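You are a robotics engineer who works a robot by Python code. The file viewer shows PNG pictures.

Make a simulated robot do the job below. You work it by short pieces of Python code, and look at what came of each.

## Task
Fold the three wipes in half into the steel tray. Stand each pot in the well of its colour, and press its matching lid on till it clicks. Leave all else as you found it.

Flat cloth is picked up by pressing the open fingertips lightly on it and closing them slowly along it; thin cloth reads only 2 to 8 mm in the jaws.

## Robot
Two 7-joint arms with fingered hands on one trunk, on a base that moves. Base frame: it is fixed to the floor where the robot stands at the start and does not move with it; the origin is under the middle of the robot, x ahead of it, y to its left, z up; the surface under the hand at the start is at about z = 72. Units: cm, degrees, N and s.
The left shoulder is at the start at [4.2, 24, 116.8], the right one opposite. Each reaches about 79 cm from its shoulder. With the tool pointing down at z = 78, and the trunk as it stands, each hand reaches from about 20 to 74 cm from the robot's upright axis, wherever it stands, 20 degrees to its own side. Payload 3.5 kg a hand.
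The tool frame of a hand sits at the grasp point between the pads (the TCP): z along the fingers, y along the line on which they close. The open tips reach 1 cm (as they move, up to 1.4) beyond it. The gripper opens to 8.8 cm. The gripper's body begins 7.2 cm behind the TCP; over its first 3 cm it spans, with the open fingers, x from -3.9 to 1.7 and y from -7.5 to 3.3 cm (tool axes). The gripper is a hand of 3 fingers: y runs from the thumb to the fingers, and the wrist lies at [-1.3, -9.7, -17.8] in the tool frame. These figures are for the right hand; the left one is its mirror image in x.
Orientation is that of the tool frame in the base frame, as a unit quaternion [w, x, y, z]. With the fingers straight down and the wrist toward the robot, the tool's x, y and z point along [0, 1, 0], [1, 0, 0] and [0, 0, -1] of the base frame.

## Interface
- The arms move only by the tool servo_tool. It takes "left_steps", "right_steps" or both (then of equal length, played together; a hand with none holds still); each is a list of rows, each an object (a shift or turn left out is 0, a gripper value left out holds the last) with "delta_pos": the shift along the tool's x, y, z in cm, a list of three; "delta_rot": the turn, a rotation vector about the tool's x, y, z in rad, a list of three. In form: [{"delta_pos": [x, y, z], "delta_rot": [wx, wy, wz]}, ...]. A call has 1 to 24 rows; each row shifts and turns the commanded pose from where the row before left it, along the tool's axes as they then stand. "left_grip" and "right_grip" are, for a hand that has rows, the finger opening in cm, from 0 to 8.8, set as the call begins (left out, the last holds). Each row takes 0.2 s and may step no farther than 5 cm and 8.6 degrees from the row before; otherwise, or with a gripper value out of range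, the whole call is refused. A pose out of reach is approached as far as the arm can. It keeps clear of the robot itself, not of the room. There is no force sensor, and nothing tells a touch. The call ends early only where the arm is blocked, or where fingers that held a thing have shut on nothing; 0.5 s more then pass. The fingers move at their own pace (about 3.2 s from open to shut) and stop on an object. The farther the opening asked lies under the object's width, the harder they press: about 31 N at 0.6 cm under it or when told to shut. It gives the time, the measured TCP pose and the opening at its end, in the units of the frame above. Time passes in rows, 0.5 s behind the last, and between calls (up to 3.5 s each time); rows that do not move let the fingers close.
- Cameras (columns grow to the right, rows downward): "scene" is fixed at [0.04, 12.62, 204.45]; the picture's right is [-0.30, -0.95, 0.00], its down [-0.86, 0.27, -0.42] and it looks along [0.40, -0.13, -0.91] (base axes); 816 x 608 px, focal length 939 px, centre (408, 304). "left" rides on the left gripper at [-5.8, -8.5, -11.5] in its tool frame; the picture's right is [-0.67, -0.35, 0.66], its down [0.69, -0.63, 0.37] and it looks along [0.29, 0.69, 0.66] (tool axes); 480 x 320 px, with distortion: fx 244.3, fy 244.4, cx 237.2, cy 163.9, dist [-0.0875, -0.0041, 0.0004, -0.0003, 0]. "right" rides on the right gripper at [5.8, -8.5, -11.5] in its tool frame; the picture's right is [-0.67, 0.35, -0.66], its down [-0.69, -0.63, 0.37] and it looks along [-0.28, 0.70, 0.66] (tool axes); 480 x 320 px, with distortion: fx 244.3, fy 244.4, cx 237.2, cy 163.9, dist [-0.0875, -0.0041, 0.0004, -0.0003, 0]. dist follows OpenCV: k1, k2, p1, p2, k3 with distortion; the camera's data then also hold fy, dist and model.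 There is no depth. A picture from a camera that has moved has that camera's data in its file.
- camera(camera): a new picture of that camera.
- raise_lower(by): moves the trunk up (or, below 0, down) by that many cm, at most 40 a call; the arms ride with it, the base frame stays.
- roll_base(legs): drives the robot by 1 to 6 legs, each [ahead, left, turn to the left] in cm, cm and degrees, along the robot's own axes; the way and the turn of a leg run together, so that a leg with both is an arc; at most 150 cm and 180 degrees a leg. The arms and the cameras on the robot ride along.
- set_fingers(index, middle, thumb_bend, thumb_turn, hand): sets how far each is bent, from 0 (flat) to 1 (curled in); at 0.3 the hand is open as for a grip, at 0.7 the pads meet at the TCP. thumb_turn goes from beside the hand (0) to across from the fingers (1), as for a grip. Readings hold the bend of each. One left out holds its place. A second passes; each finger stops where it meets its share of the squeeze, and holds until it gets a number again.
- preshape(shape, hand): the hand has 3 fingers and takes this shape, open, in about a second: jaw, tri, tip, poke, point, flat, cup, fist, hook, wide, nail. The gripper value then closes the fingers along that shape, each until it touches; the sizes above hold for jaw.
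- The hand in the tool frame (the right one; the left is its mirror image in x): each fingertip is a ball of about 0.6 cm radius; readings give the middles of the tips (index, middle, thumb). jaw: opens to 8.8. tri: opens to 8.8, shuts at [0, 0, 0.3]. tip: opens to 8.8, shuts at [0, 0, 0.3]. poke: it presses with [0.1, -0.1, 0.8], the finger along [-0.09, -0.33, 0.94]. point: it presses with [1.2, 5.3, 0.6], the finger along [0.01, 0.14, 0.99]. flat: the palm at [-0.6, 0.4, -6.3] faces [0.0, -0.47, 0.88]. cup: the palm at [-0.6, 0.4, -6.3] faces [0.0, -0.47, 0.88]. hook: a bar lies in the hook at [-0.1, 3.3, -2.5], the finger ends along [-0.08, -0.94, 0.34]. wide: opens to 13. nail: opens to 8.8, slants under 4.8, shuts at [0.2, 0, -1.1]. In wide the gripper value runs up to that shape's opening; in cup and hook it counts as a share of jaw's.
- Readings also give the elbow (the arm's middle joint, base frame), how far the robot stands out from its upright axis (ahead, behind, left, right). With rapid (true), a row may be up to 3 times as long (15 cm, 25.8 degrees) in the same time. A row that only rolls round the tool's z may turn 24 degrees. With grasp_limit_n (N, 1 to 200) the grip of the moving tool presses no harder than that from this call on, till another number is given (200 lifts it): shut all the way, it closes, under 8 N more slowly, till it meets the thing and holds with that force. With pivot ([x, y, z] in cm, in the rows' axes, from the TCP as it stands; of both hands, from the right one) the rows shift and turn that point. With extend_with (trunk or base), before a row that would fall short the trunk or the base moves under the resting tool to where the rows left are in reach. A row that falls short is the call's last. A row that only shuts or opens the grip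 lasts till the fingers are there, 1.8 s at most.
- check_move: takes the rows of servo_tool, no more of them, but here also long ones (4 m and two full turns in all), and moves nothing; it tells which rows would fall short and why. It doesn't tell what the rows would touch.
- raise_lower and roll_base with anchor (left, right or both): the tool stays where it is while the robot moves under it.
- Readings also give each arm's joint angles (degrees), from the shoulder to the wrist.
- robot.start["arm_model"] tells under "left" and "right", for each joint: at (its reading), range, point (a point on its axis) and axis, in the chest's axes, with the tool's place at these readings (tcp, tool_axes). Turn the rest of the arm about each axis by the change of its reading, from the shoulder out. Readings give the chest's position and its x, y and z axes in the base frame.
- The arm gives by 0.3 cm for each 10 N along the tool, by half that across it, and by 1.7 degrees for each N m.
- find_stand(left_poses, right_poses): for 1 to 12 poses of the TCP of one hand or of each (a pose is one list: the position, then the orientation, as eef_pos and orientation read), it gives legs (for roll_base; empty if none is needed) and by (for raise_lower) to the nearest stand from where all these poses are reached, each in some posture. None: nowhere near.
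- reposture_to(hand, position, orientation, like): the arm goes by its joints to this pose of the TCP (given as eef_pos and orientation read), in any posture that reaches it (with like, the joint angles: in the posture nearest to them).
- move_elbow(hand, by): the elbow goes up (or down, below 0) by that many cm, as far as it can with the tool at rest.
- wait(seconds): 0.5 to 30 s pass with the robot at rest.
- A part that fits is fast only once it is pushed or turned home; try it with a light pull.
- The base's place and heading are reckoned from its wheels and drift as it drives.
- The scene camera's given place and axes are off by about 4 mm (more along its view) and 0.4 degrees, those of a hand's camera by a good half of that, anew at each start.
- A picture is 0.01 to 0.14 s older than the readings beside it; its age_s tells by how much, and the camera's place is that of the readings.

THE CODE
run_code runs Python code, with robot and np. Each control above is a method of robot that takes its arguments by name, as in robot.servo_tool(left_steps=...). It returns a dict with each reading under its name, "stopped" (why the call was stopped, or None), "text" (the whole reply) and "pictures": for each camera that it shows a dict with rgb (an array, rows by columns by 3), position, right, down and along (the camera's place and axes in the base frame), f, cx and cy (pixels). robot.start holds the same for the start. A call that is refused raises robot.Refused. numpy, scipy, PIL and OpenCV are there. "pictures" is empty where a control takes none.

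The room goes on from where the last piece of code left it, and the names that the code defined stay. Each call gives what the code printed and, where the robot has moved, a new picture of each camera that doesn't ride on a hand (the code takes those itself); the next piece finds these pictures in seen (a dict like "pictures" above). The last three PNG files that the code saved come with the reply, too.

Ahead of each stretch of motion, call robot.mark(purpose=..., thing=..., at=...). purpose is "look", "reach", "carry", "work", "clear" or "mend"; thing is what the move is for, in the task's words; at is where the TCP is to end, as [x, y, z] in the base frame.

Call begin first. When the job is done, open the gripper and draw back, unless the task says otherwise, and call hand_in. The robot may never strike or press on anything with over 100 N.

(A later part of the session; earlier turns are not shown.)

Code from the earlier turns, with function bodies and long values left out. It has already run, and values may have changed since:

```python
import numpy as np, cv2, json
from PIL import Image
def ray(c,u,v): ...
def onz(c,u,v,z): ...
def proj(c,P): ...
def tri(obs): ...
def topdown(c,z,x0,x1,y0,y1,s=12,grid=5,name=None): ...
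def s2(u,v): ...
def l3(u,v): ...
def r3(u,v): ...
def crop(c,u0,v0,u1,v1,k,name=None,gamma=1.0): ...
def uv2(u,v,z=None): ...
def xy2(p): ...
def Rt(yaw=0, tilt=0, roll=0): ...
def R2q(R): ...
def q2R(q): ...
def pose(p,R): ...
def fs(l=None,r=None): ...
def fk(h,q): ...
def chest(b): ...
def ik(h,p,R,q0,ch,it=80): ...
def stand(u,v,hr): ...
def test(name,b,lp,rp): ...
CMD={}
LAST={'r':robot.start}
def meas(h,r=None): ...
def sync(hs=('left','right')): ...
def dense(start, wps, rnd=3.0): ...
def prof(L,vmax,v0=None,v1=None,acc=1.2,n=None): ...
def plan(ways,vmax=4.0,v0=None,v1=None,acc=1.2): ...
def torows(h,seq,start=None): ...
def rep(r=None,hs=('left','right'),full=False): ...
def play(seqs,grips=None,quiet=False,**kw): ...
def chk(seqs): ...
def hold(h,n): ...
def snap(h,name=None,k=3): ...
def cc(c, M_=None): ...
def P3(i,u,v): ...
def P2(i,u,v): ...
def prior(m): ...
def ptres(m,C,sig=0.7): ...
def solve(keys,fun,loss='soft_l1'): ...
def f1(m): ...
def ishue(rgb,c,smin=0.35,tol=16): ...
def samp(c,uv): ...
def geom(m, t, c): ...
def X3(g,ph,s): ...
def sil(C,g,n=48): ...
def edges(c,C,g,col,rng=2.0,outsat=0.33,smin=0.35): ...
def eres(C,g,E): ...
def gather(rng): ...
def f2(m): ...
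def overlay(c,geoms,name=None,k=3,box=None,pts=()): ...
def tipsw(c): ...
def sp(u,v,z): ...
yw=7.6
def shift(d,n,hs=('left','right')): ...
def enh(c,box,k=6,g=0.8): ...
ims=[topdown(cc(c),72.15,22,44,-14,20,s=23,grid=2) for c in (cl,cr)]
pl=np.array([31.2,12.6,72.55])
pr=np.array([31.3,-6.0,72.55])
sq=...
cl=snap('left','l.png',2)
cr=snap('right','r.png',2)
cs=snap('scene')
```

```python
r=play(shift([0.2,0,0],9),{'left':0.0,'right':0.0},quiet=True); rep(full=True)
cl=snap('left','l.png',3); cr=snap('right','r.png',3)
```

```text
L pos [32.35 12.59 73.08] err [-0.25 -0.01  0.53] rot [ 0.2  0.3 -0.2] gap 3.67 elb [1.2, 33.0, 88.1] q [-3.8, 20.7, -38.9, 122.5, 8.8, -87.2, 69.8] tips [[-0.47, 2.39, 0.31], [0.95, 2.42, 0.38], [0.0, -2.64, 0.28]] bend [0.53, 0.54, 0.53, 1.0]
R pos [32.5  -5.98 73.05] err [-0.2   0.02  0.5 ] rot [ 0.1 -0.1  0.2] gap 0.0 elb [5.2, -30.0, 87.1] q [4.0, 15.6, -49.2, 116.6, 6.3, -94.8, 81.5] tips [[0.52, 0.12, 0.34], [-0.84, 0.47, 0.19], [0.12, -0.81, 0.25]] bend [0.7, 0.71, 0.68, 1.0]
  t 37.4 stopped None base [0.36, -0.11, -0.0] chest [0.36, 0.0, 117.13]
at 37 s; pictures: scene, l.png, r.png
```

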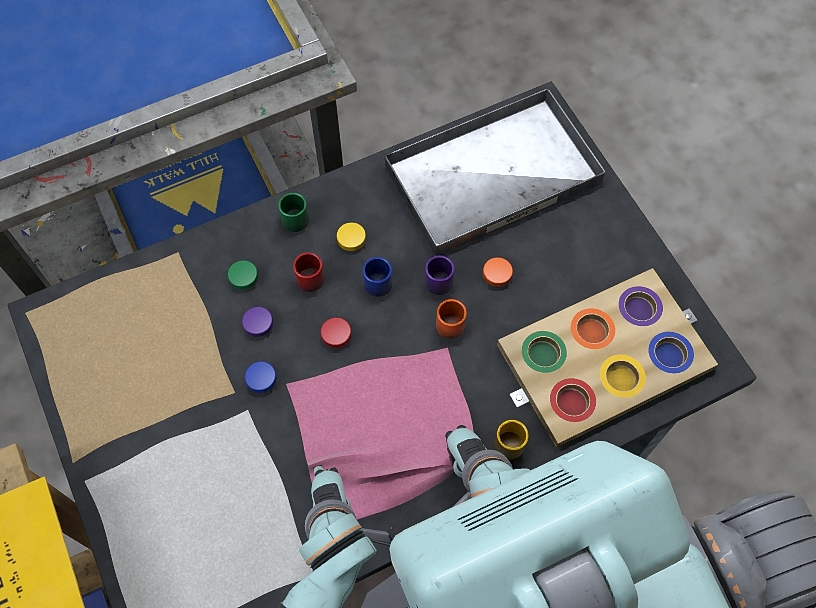

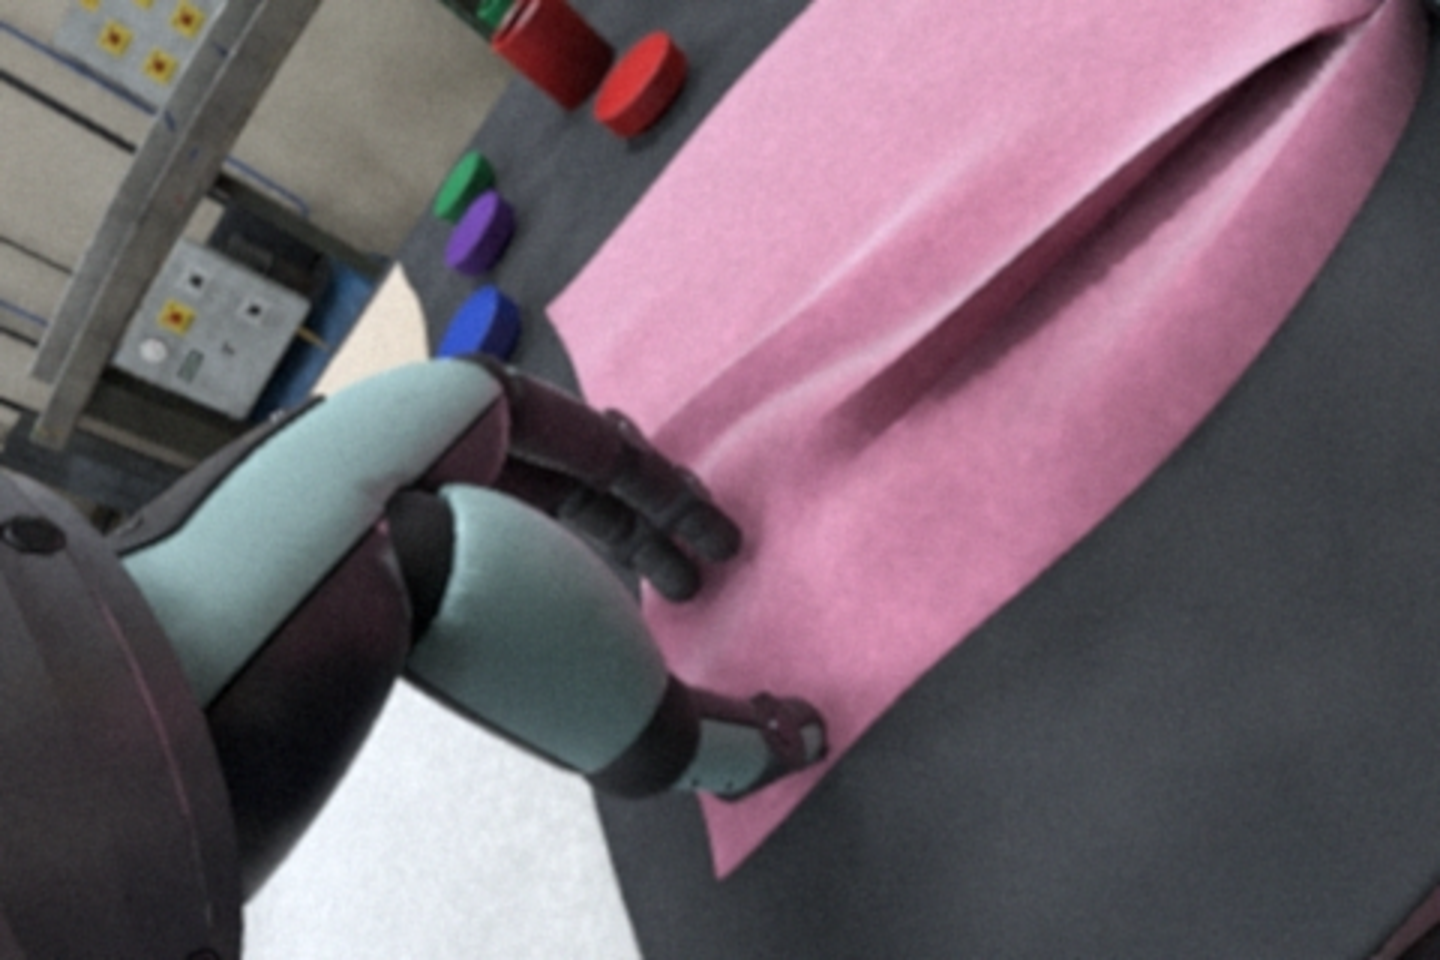

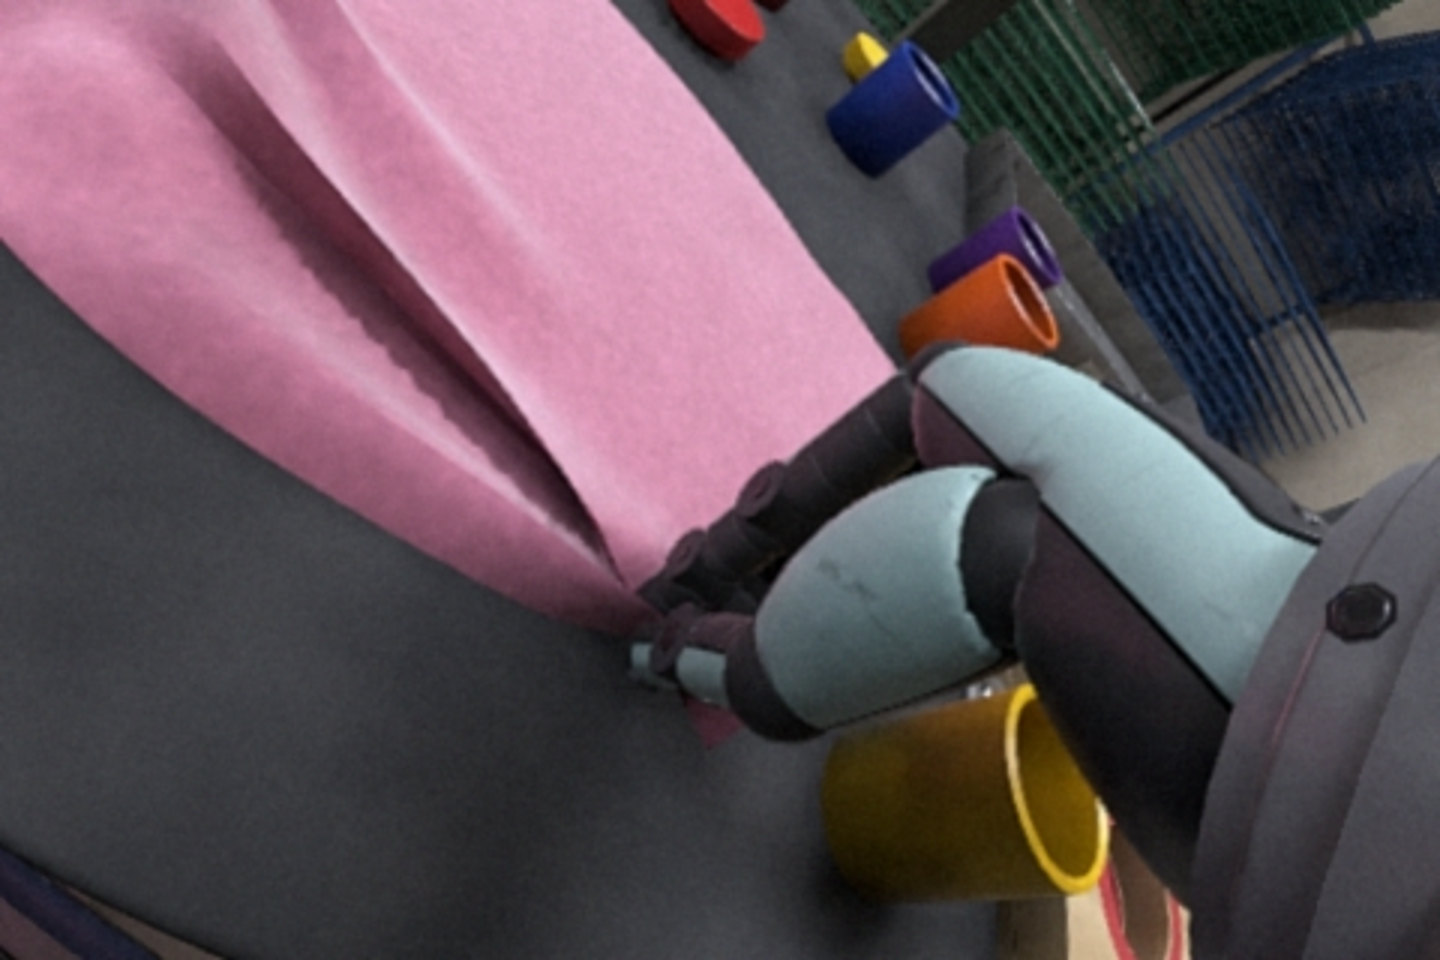

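```python
r=robot.wait(seconds=0.5); LAST['r']=r; rep(full=True)
cl=snap('left','l.png',3); cr=snap('right','r.png',2)
```

```text
L pos [32.34 12.59 73.08] err [-0.26 -0.01  0.53] rot [ 0.2  0.3 -0.2] gap 3.67 elb [1.2, 33.0, 88.1] q [-3.8, 20.7, -38.9, 122.5, 8.7, -87.1, 69.9] tips [[-0.47, 2.39, 0.31], [0.95, 2.42, 0.38], [0.0, -2.47, 0.28]] bend [0.53, 0.54, 0.53, 1.0]
R pos [32.51 -5.98 73.05] err [-0.19  0.02  0.5 ] rot [ 0.1 -0.1  0.2] gap 0.0 elb [5.2, -30.0, 87.1] q [4.0, 15.6, -49.2, 116.6, 6.3, -94.8, 81.5] tips [[0.52, 0.12, 0.34], [-0.84, 0.47, 0.19], [0.12, -0.81, 0.25]] bend [0.7, 0.71, 0.68, 1.0]
  t 37.9 stopped None base [0.36, -0.11, -0.0] chest [0.35, 0.0, 117.14]
at 38 s; pictures: scene, l.png, r.png
```

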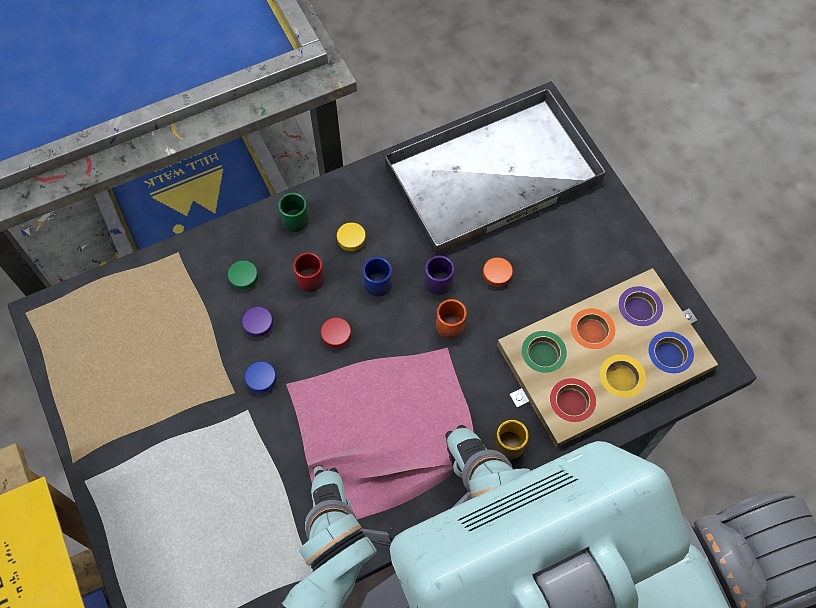

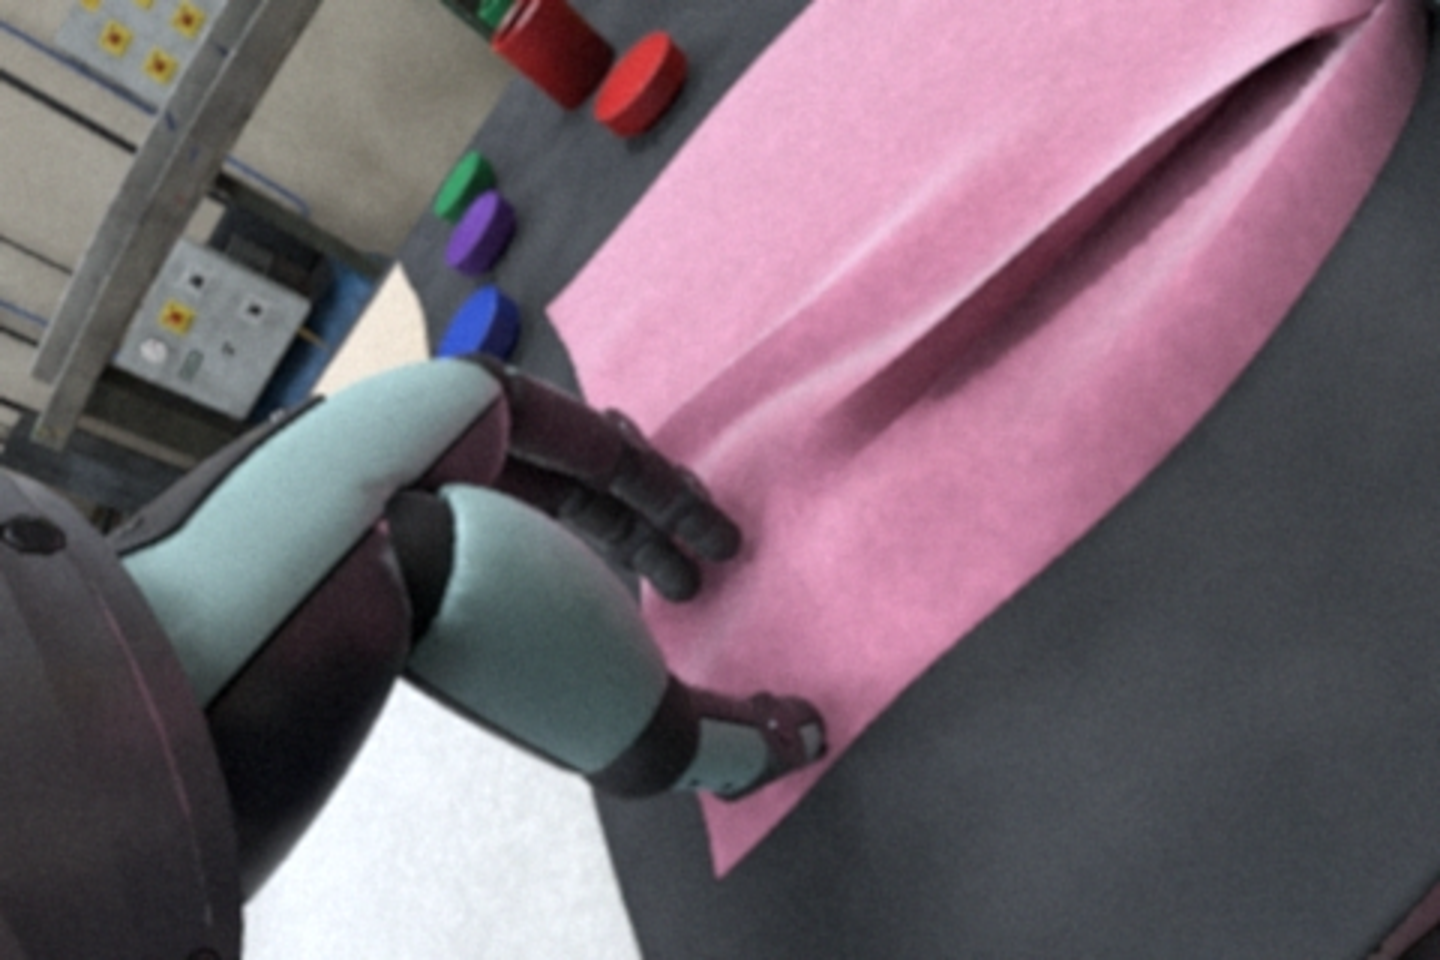

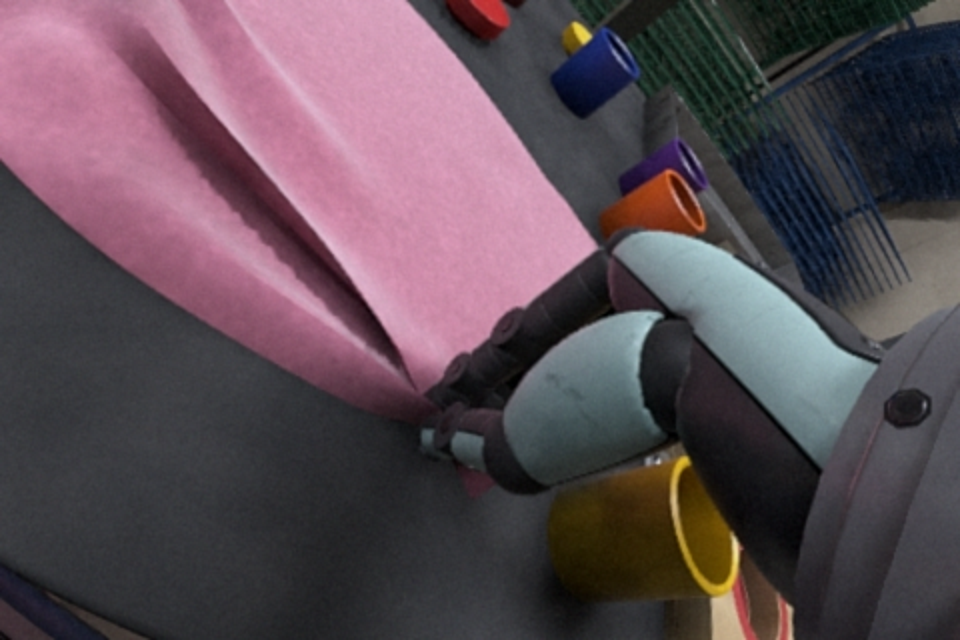

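```python
sq={'left':[(CMD['left'][0]+[0.0,0,min(0.3,0.06*(i+1))],CMD['left'][1]) for i in range(10)]}
r=play(sq,quiet=True); rep(full=True)
cl=snap('left','l.png',3)
```

```text
L pos [32.45 12.59 73.07] err [-0.15 -0.01  0.22] rot [0.3 0.  0. ] gap 3.65 elb [1.2, 33.0, 88.1] q [-3.8, 20.7, -38.9, 122.4, 8.3, -86.9, 69.9] tips [[-0.47, 2.39, 0.31], [0.95, 2.42, 0.38], [0.02, -2.52, 0.23]] bend [0.53, 0.54, 0.52, 1.0]
R pos [32.52 -5.97 73.05] err [-0.18  0.03  0.5 ] rot [0.2 0.  0.2] gap 0.0 elb [5.2, -30.0, 87.1] q [4.0, 15.6, -49.2, 116.6, 6.4, -94.8, 81.4] tips [[0.52, 0.12, 0.34], [-0.84, 0.47, 0.19], [0.12, -0.95, 0.22]] bend [0.7, 0.71, 0.68, 1.0]
  t 40.7 stopped None base [0.36, -0.11, -0.0] chest [0.41, 0.02, 117.14]
at 41 s; pictures: scene, l.png
```

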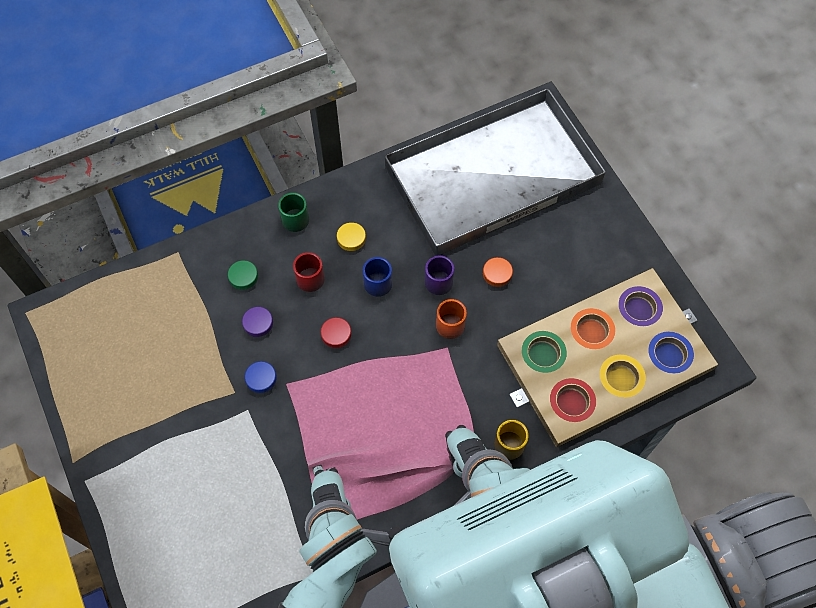

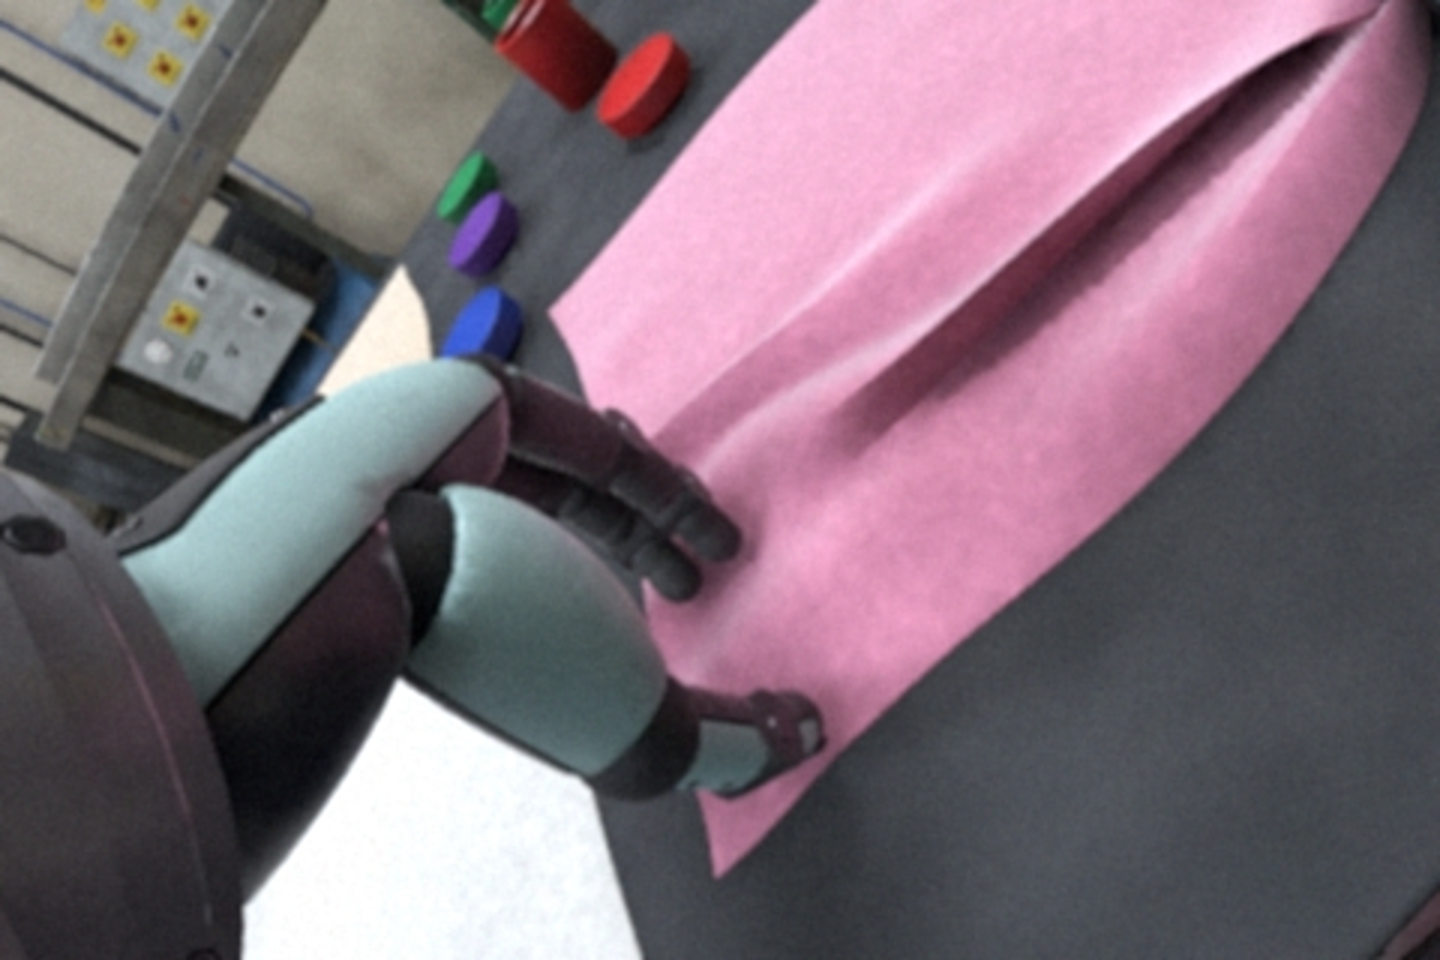

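```python
r=play({'left':hold('left',3)},{'left':0.0},quiet=True); print(r['text']); 
cl=snap('left','l.png',3)
```

```text
clock: 41.3
left_eef_pos: [32.46, 12.58, 73.13]
left_orientation: [0.006, 0.707, 0.707, 0.009]
left_finger_gap: 3.53
left_shape: jaw
left_bend: [0.53, 0.54, 0.55, 1.0]
left_fingertips: [[-0.47, 2.39, 0.31], [0.95, 2.42, 0.38], [-0.06, -2.44, 0.34]]
left_joint angles: [-3.8, 20.6, -38.8, 122.5, 8.5, -87.1, 69.8]
left_elbow: [1.3, 33.0, 88.1]
right_eef_pos: [32.52, -5.97, 73.05]
right_orientation: [0.007, 0.706, 0.708, 0.009]
right_finger_gap: 0.0
right_shape: jaw
right_bend: [0.7, 0.71, 0.68, 1.0]
right_fingertips: [[0.52, 0.12, 0.34], [-0.84, 0.47, 0.19], [0.12, -0.95, 0.22]]
right_joint angles: [4.0, 15.6, -49.2, 116.6, 6.4, -94.8, 81.4]
right_elbow: [5.2, -30.0, 87.1]
left joints allow a turn about the tool's z of: [360.0, -40.0]
trunk travel left (down, up): [-24.7, 20.7]
robot x, y, heading: [0.36, -0.11, -0.0]
stands out: [38.0, 23.0, 40.0, 37.0]
chest position: [0.4, 0.01, 117.14]
chest axes: [[0.9935, 0.0, -0.1137], [0.0, 1.0, -0.0001], [0.1137, 0.0001, 0.9935]]
at 41 s; pictures: scene, l.png
```

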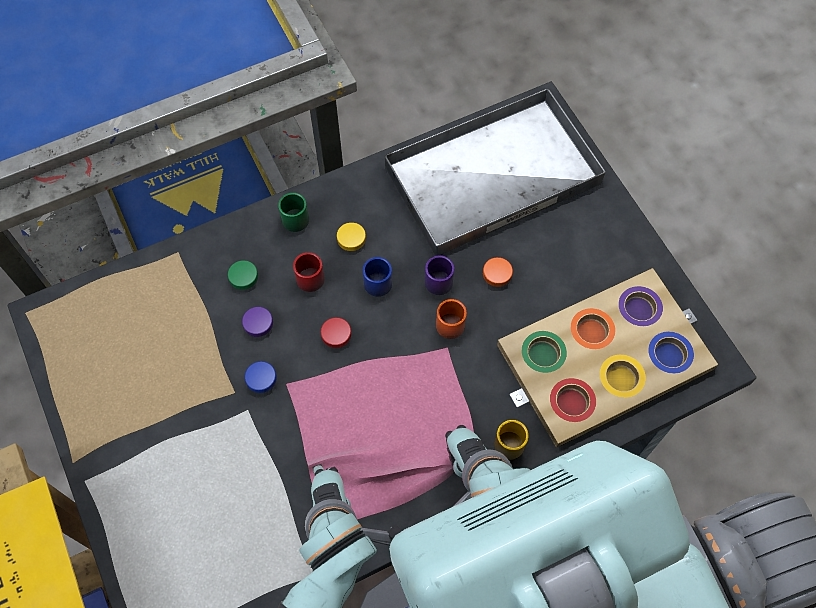

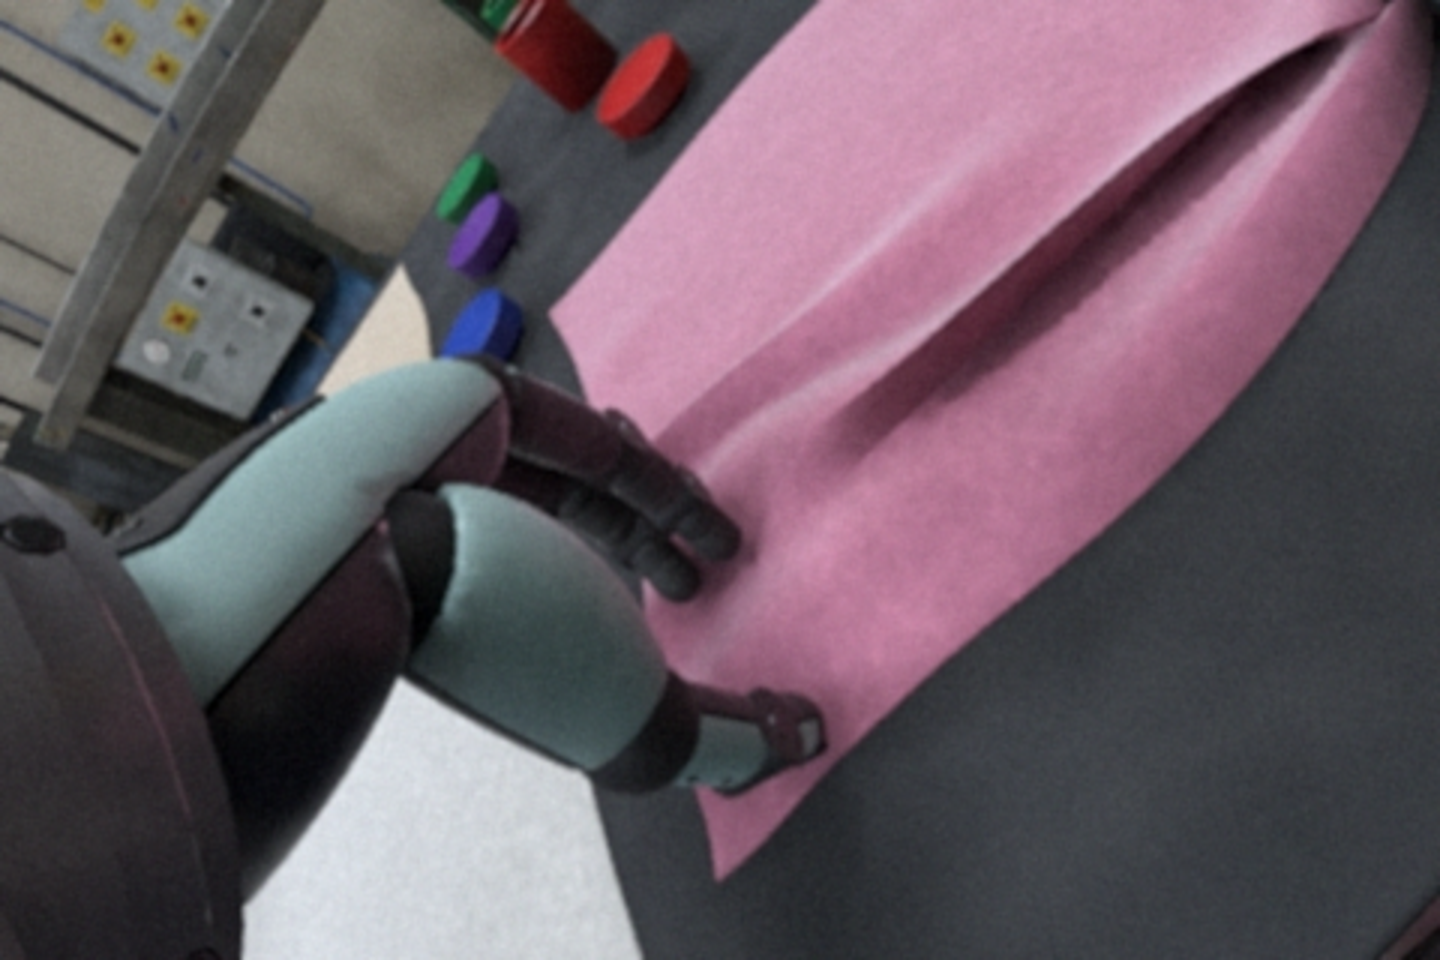

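```python
C=cc(cl)
def p3(C,u,v,z): return onz(C,(u+.5)/3-.5,(v+.5)/3-.5,z)
for u,v in ((718,880),(830,765),(930,665)): print(p3(C,u,v,72.2).round(2))
ex=p3(C,830,765,72.2)[0]
robot.mark(purpose='mend',thing='pink wipe',at=[32.4,12.4,72.9])
x0=ex-1.2+4.5; p0=CMD['left'][0]; R_=Rt(0,1.2)
zs=[73.3,73.7,73.9,73.9,73.8,73.6,73.3,73.0,72.8,72.67]
sq={'left':[(np.array([p0[0]+(x0-p0[0])*min(1,(i+1)/6),p0[1]+(12.4-p0[1])*min(1,(i+1)/6),z]),R_) for i,z in enumerate(zs)]}
r=play(sq,{'left':7.8},quiet=True); rep(hs=['left'],full=True)
cl=snap('left','l0.png',2)
```

```text
[28.76 15.85 72.2 ]
[29.21 12.44 72.2 ]
[29.5   9.72 72.2 ]
L pos [32.41 12.41 72.95] err [-0.1   0.01  0.28] rot [ 0.3 -0.3  0. ] gap 7.88 elb [1.1, 32.8, 88.0] q [-4.0, 20.3, -39.1, 122.1, 7.7, -86.6, 69.7] tips [[-0.49, 4.56, 0.32], [1.02, 4.54, 0.33], [0.02, -4.7, 0.24]] bend [0.34, 0.35, 0.33, 0.98]
  t 43.5 stopped None base [0.36, -0.11, -0.0] chest [0.41, 0.01, 117.14]
at 43 s; pictures: scene, l0.png
```

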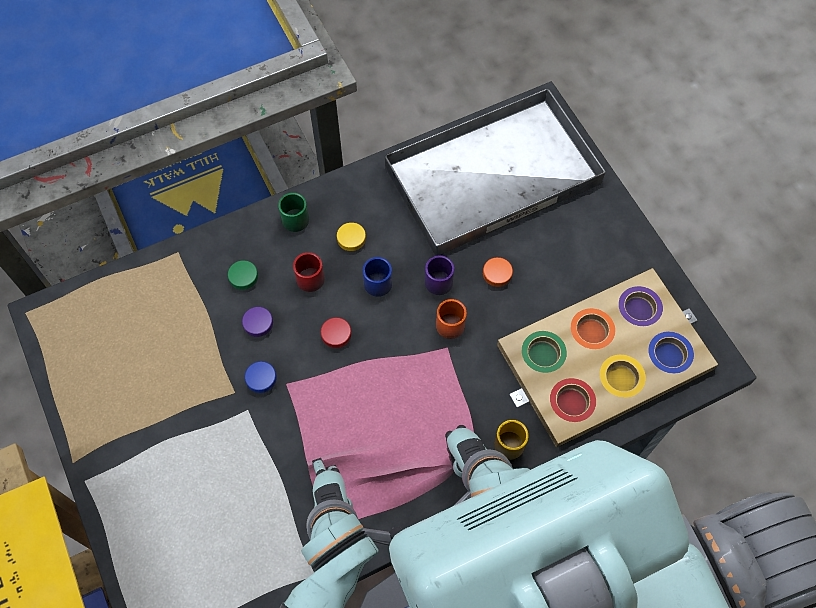

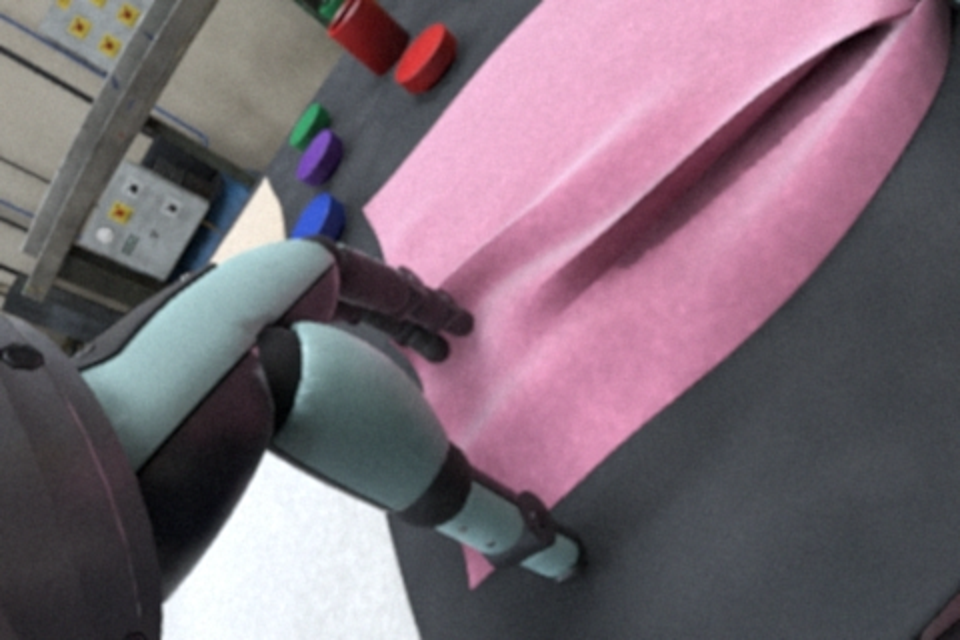

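```python
robot.mark(purpose='work',thing='pink wipe',at=[32.9,12.4,72.9])
p0=CMD['left'][0]
sq={'left':[(p0+[0.4*min(1,(i+1)/10),0,0.1*min(1,(i+1)/4)],Rt(0,1.4)) for i in range(15)]}
r=play(sq,{'left':0.0},quiet=True); rep(full=True)
cl=snap('left','l.png',3)
```

```text
L pos [32.9  12.39 73.16] err [-0.01 -0.01  0.39] rot [ 0.  -0.2 -0.2] gap 0.23 elb [1.5, 32.8, 88.0] q [-3.4, 20.2, -38.6, 122.0, 8.3, -86.5, 69.5] tips [[-0.51, 0.52, 0.35], [0.98, 0.08, 0.44], [-0.03, -1.52, 0.2]] bend [0.69, 0.71, 0.66, 1.0]
R pos [32.53 -5.97 73.05] err [-0.17  0.03  0.5 ] rot [0.2 0.  0.2] gap 0.0 elb [5.2, -30.0, 87.1] q [4.0, 15.6, -49.2, 116.6, 6.4, -94.8, 81.5] tips [[0.52, 0.12, 0.34], [-0.84, 0.47, 0.19], [0.12, -0.95, 0.22]] bend [0.71, 0.71, 0.68, 1.0]
  t 46.9 stopped None base [0.36, -0.11, -0.0] chest [0.43, -0.01, 117.14]
at 47 s; pictures: scene, l.png
```

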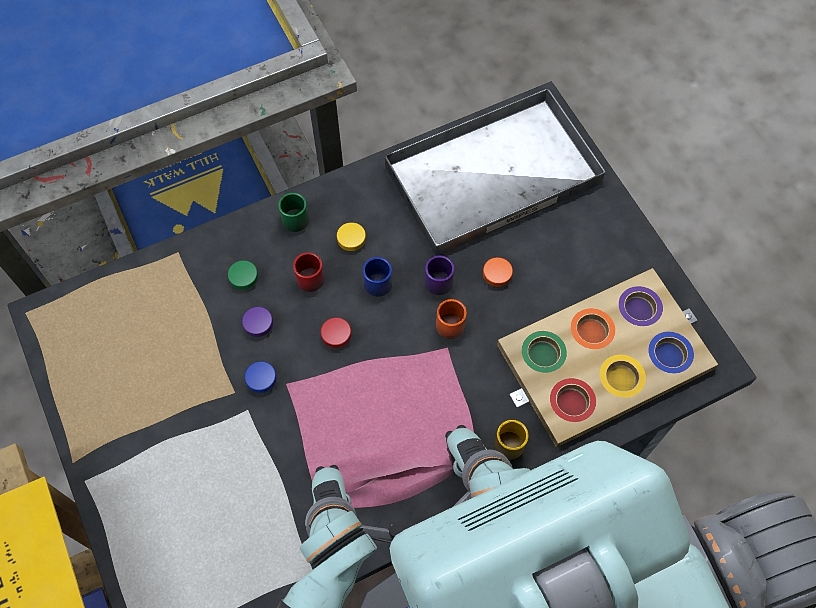

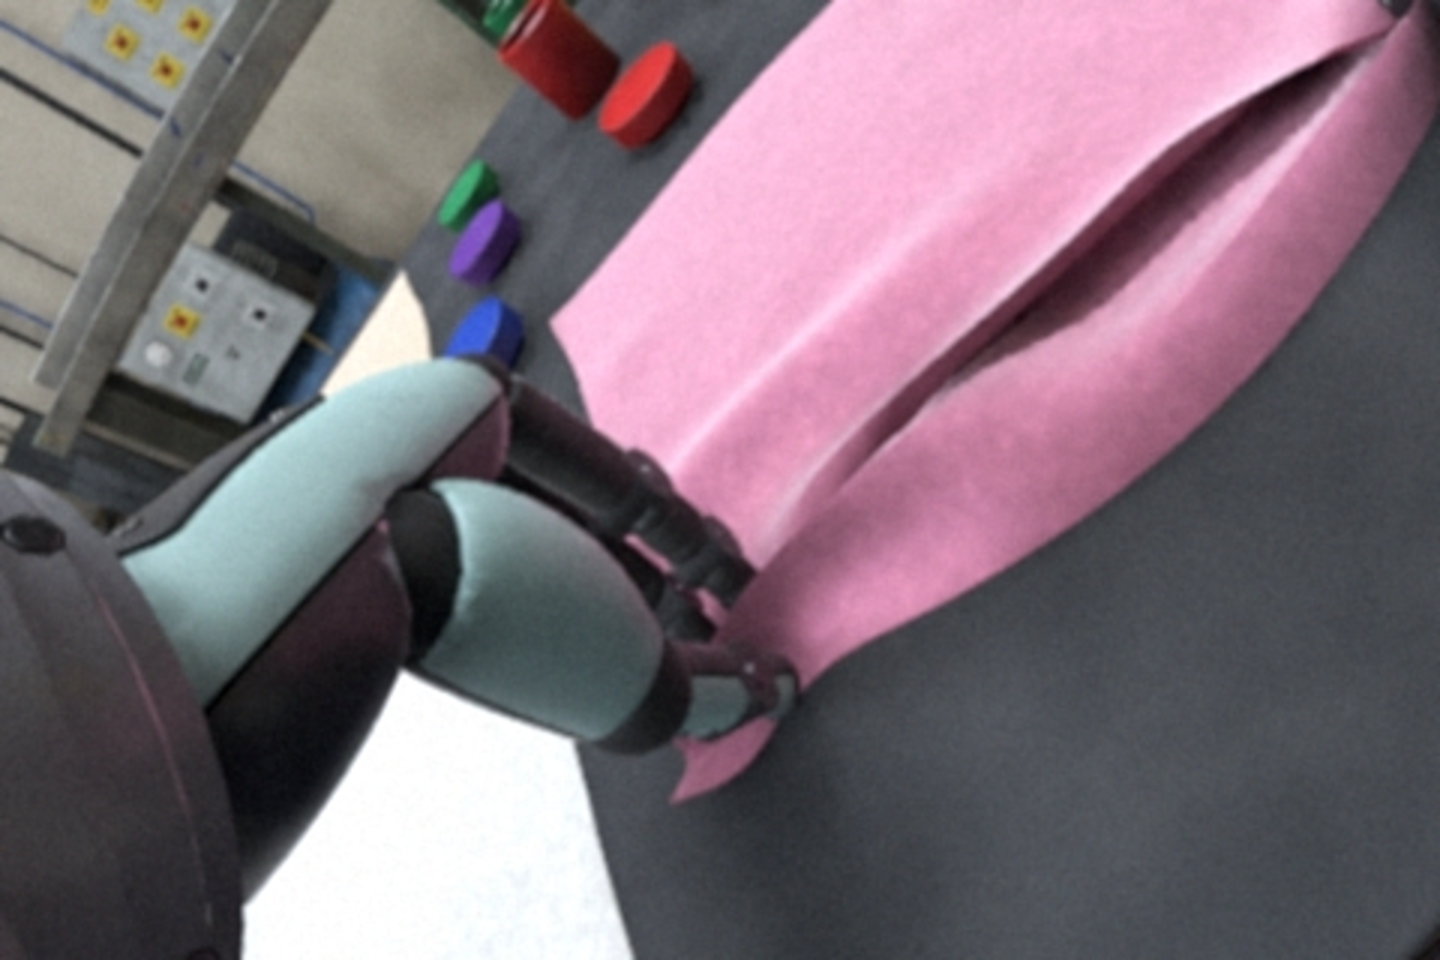

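```python
robot.mark(purpose='carry',thing='pink wipe',at=[46.0,12.4,99.0])
sq=plan({'left':[([33.2,12.4,76],Rt(0,1)),([35.5,12.4,83],Rt(0,0))],'right':[([33.0,-6.0,76],Rt(0,1)),([35.5,-6.0,83],Rt(0,0))]},vmax=2.0,v0=0.5,v1=1.0,acc=0.5)
r=play(sq,quiet=True); rep(full=True)
cl=snap('left','l.png',2); cr=snap('right','r.png',2); cs=snap('scene'); crop(cs,220,300,560,560,4,'s.png');
```

```text
L pos [35.41 12.41 83.15] err [-0.09  0.01  0.15] rot [0.2 0.1 0. ] gap 0.0 elb [5.8, 28.71, 86.9] q [4.1, 11.8, -30.2, 134.1, 27.2, -116.1, 69.2] tips [[-0.51, 0.22, 0.27], [0.92, -0.16, 0.27], [-0.09, -0.95, 0.23]] bend [0.71, 0.72, 0.68, 1.0]
R pos [35.39 -6.02 83.24] err [-0.11 -0.02  0.24] rot [-0.1 -0.1  0.2] gap 0.0 elb [11.0, -27.9, 87.4] q [14.4, 12.0, -43.4, 128.4, 29.2, -124.4, 87.8] tips [[0.62, 0.04, 0.3], [-0.8, 0.32, 0.26], [0.11, -0.69, 0.22]] bend [0.71, 0.71, 0.69, 1.0]
  t 49.4 stopped None base [0.36, -0.11, -0.0] chest [0.61, 0.01, 117.09]
at 50 s; pictures: scene, l.png, r.png, s.png
```

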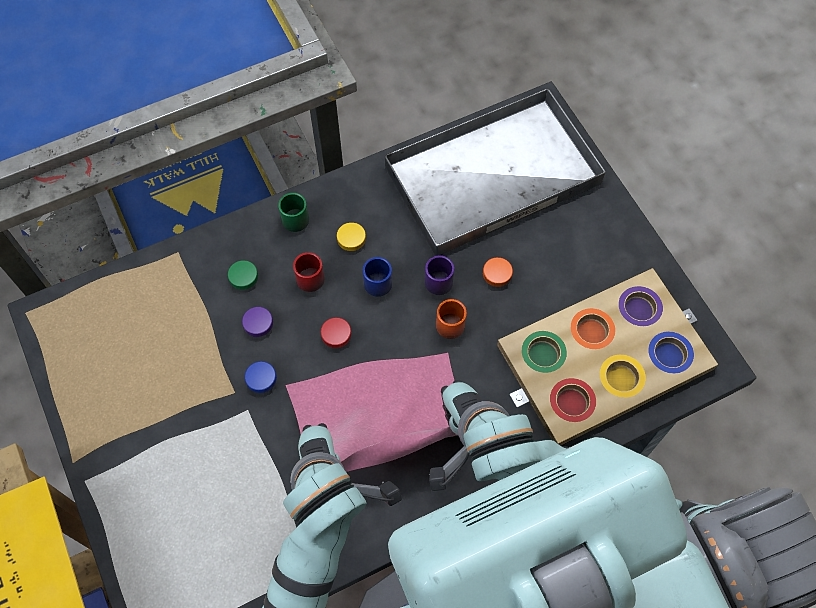

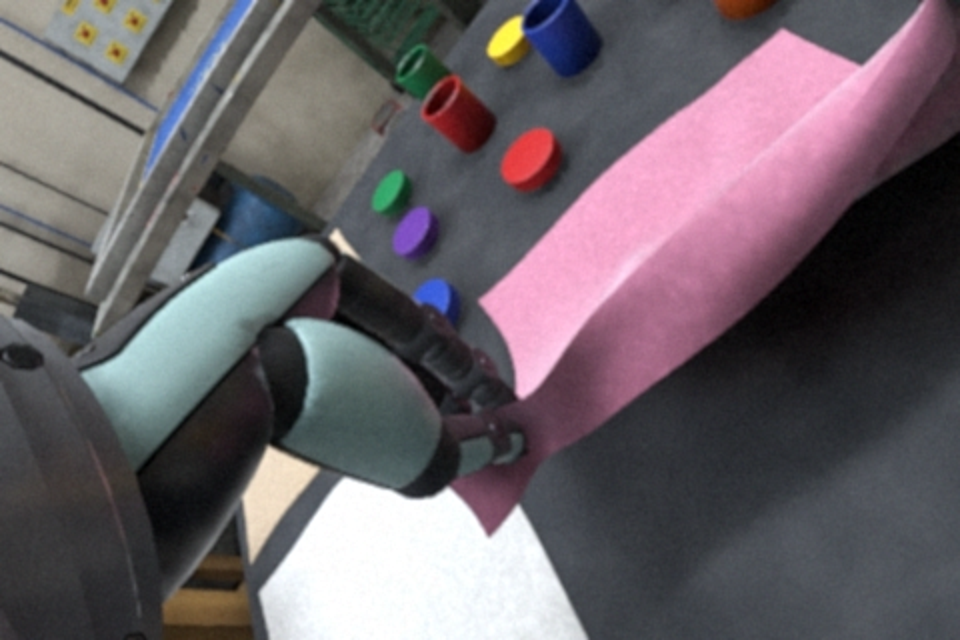

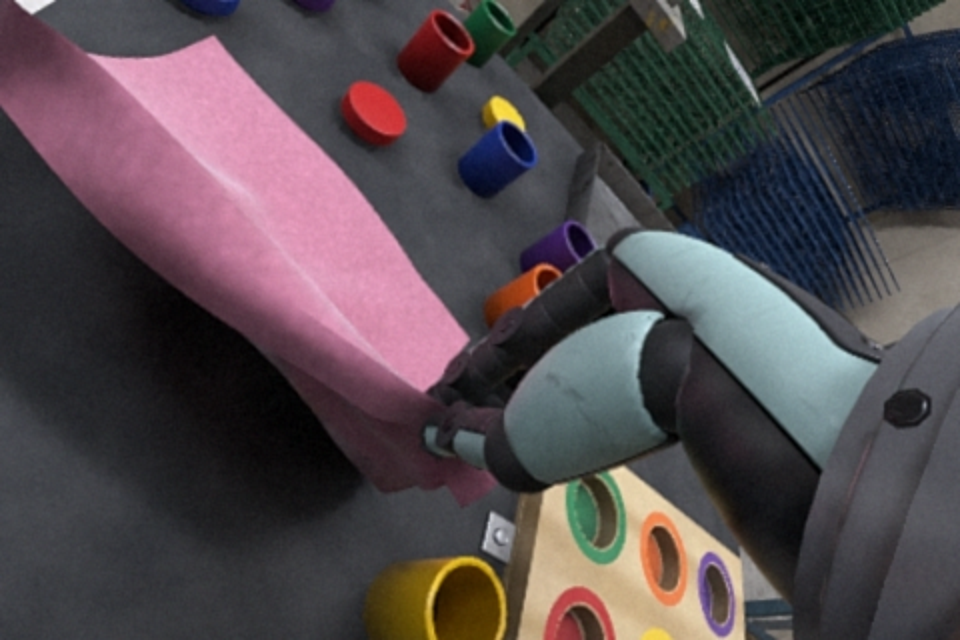

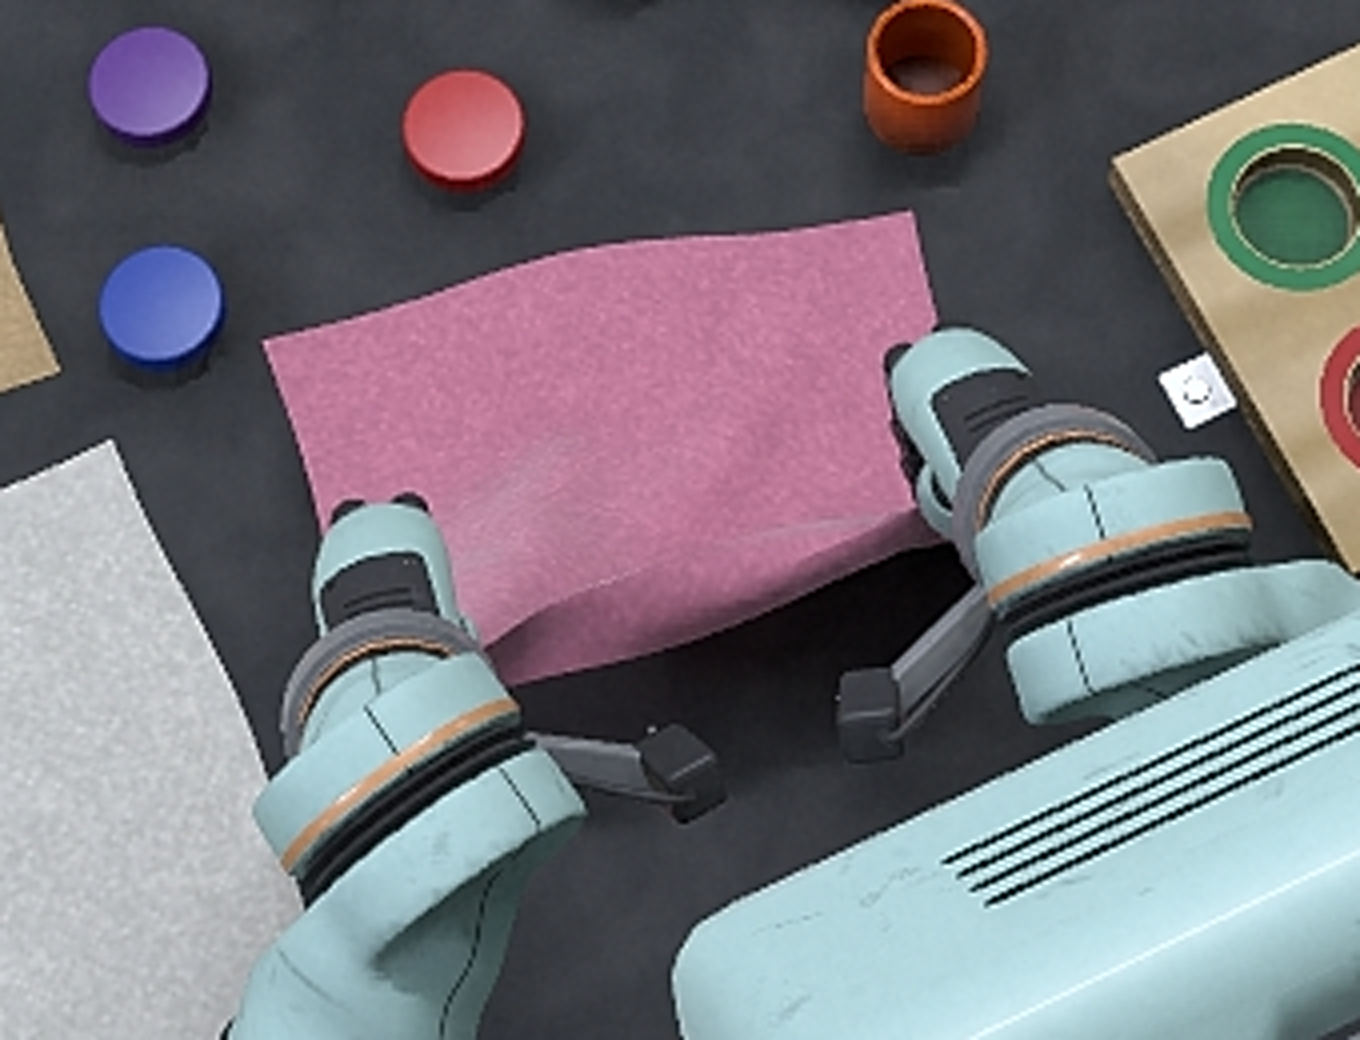

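```python
def pair(c,yaw,tilt,w=9.2,dz=(0,0),dx=(0,0)):
    lat=np.array([-np.sin(np.radians(yaw)),np.cos(np.radians(yaw)),0]); fw=np.array([lat[1],-lat[0],0]); c=np.array(c,float)
    return (c+w*lat+[0,0,dz[0]]+dx[0]*fw,Rt(yaw,tilt)),(c-w*lat+[0,0,dz[1]]+dx[1]*fw,Rt(yaw,tilt))
def ways(lst):
    return {'left':[a[0] for a in lst],'right':[a[1] for a in lst]}
W=ways([pair([41,3.2,91],0,6),pair([46,2.5,101.5],2,15),pair([58,-5.7,103],12,20)])
sq=plan(W,vmax=3.0,v0=1.0,v1=0.5,acc=0.6); print(len(sq['left'])); o=chk(sq)
if 'every row' in o['text']:
    r=play(sq,quiet=True); rep(full=True)
    cl=snap('left','l.png',2); cr=snap('right','r.png',2); cs=snap('scene'); crop(cs,240,160,580,440,4,'s.png');
```

```text
17
check: every row is in reach
left fingertips at the last pose, as now bent (base frame): [[56.5, 2.9, 103.0], [55.7, 4.2, 102.8], [55.2, 3.0, 102.6]]
right fingertips at the last pose, as now bent (base frame): [[59.8, -14.1, 102.9], [60.3, -15.5, 103.1], [59.2, -14.9, 102.8]]
L pos [ 55.96   3.36 103.14] err [-0.13  0.06  0.14] rot [ 0.2  0.  -0.2] gap 0.0 elb [30.4, 22.0, 99.4] q [57.0, 8.2, -31.5, 103.5, 36.8, -133.0, 98.9] tips [[-0.51, 0.22, 0.27], [0.92, -0.16, 0.27], [-0.09, -0.95, 0.23]] bend [0.71, 0.72, 0.68, 1.0]
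R pos [ 59.76 -14.76 103.19] err [-0.15 -0.06  0.19] rot [ 0.  0. -0.] gap 0.0 elb [27.8, -33.4, 98.7] q [47.5, 27.0, -14.1, 108.2, 51.2, -98.8, 54.5] tips [[0.49, 0.05, 0.3], [-0.8, 0.32, 0.26], [-0.09, -0.69, 0.2]] bend [0.71, 0.71, 0.69, 1.0]
  t 54.3 stopped None base [0.36, -0.11, -0.0] chest [0.85, -0.07, 117.11]
at 57 s; pictures: scene, l.png, r.png, s.png
```

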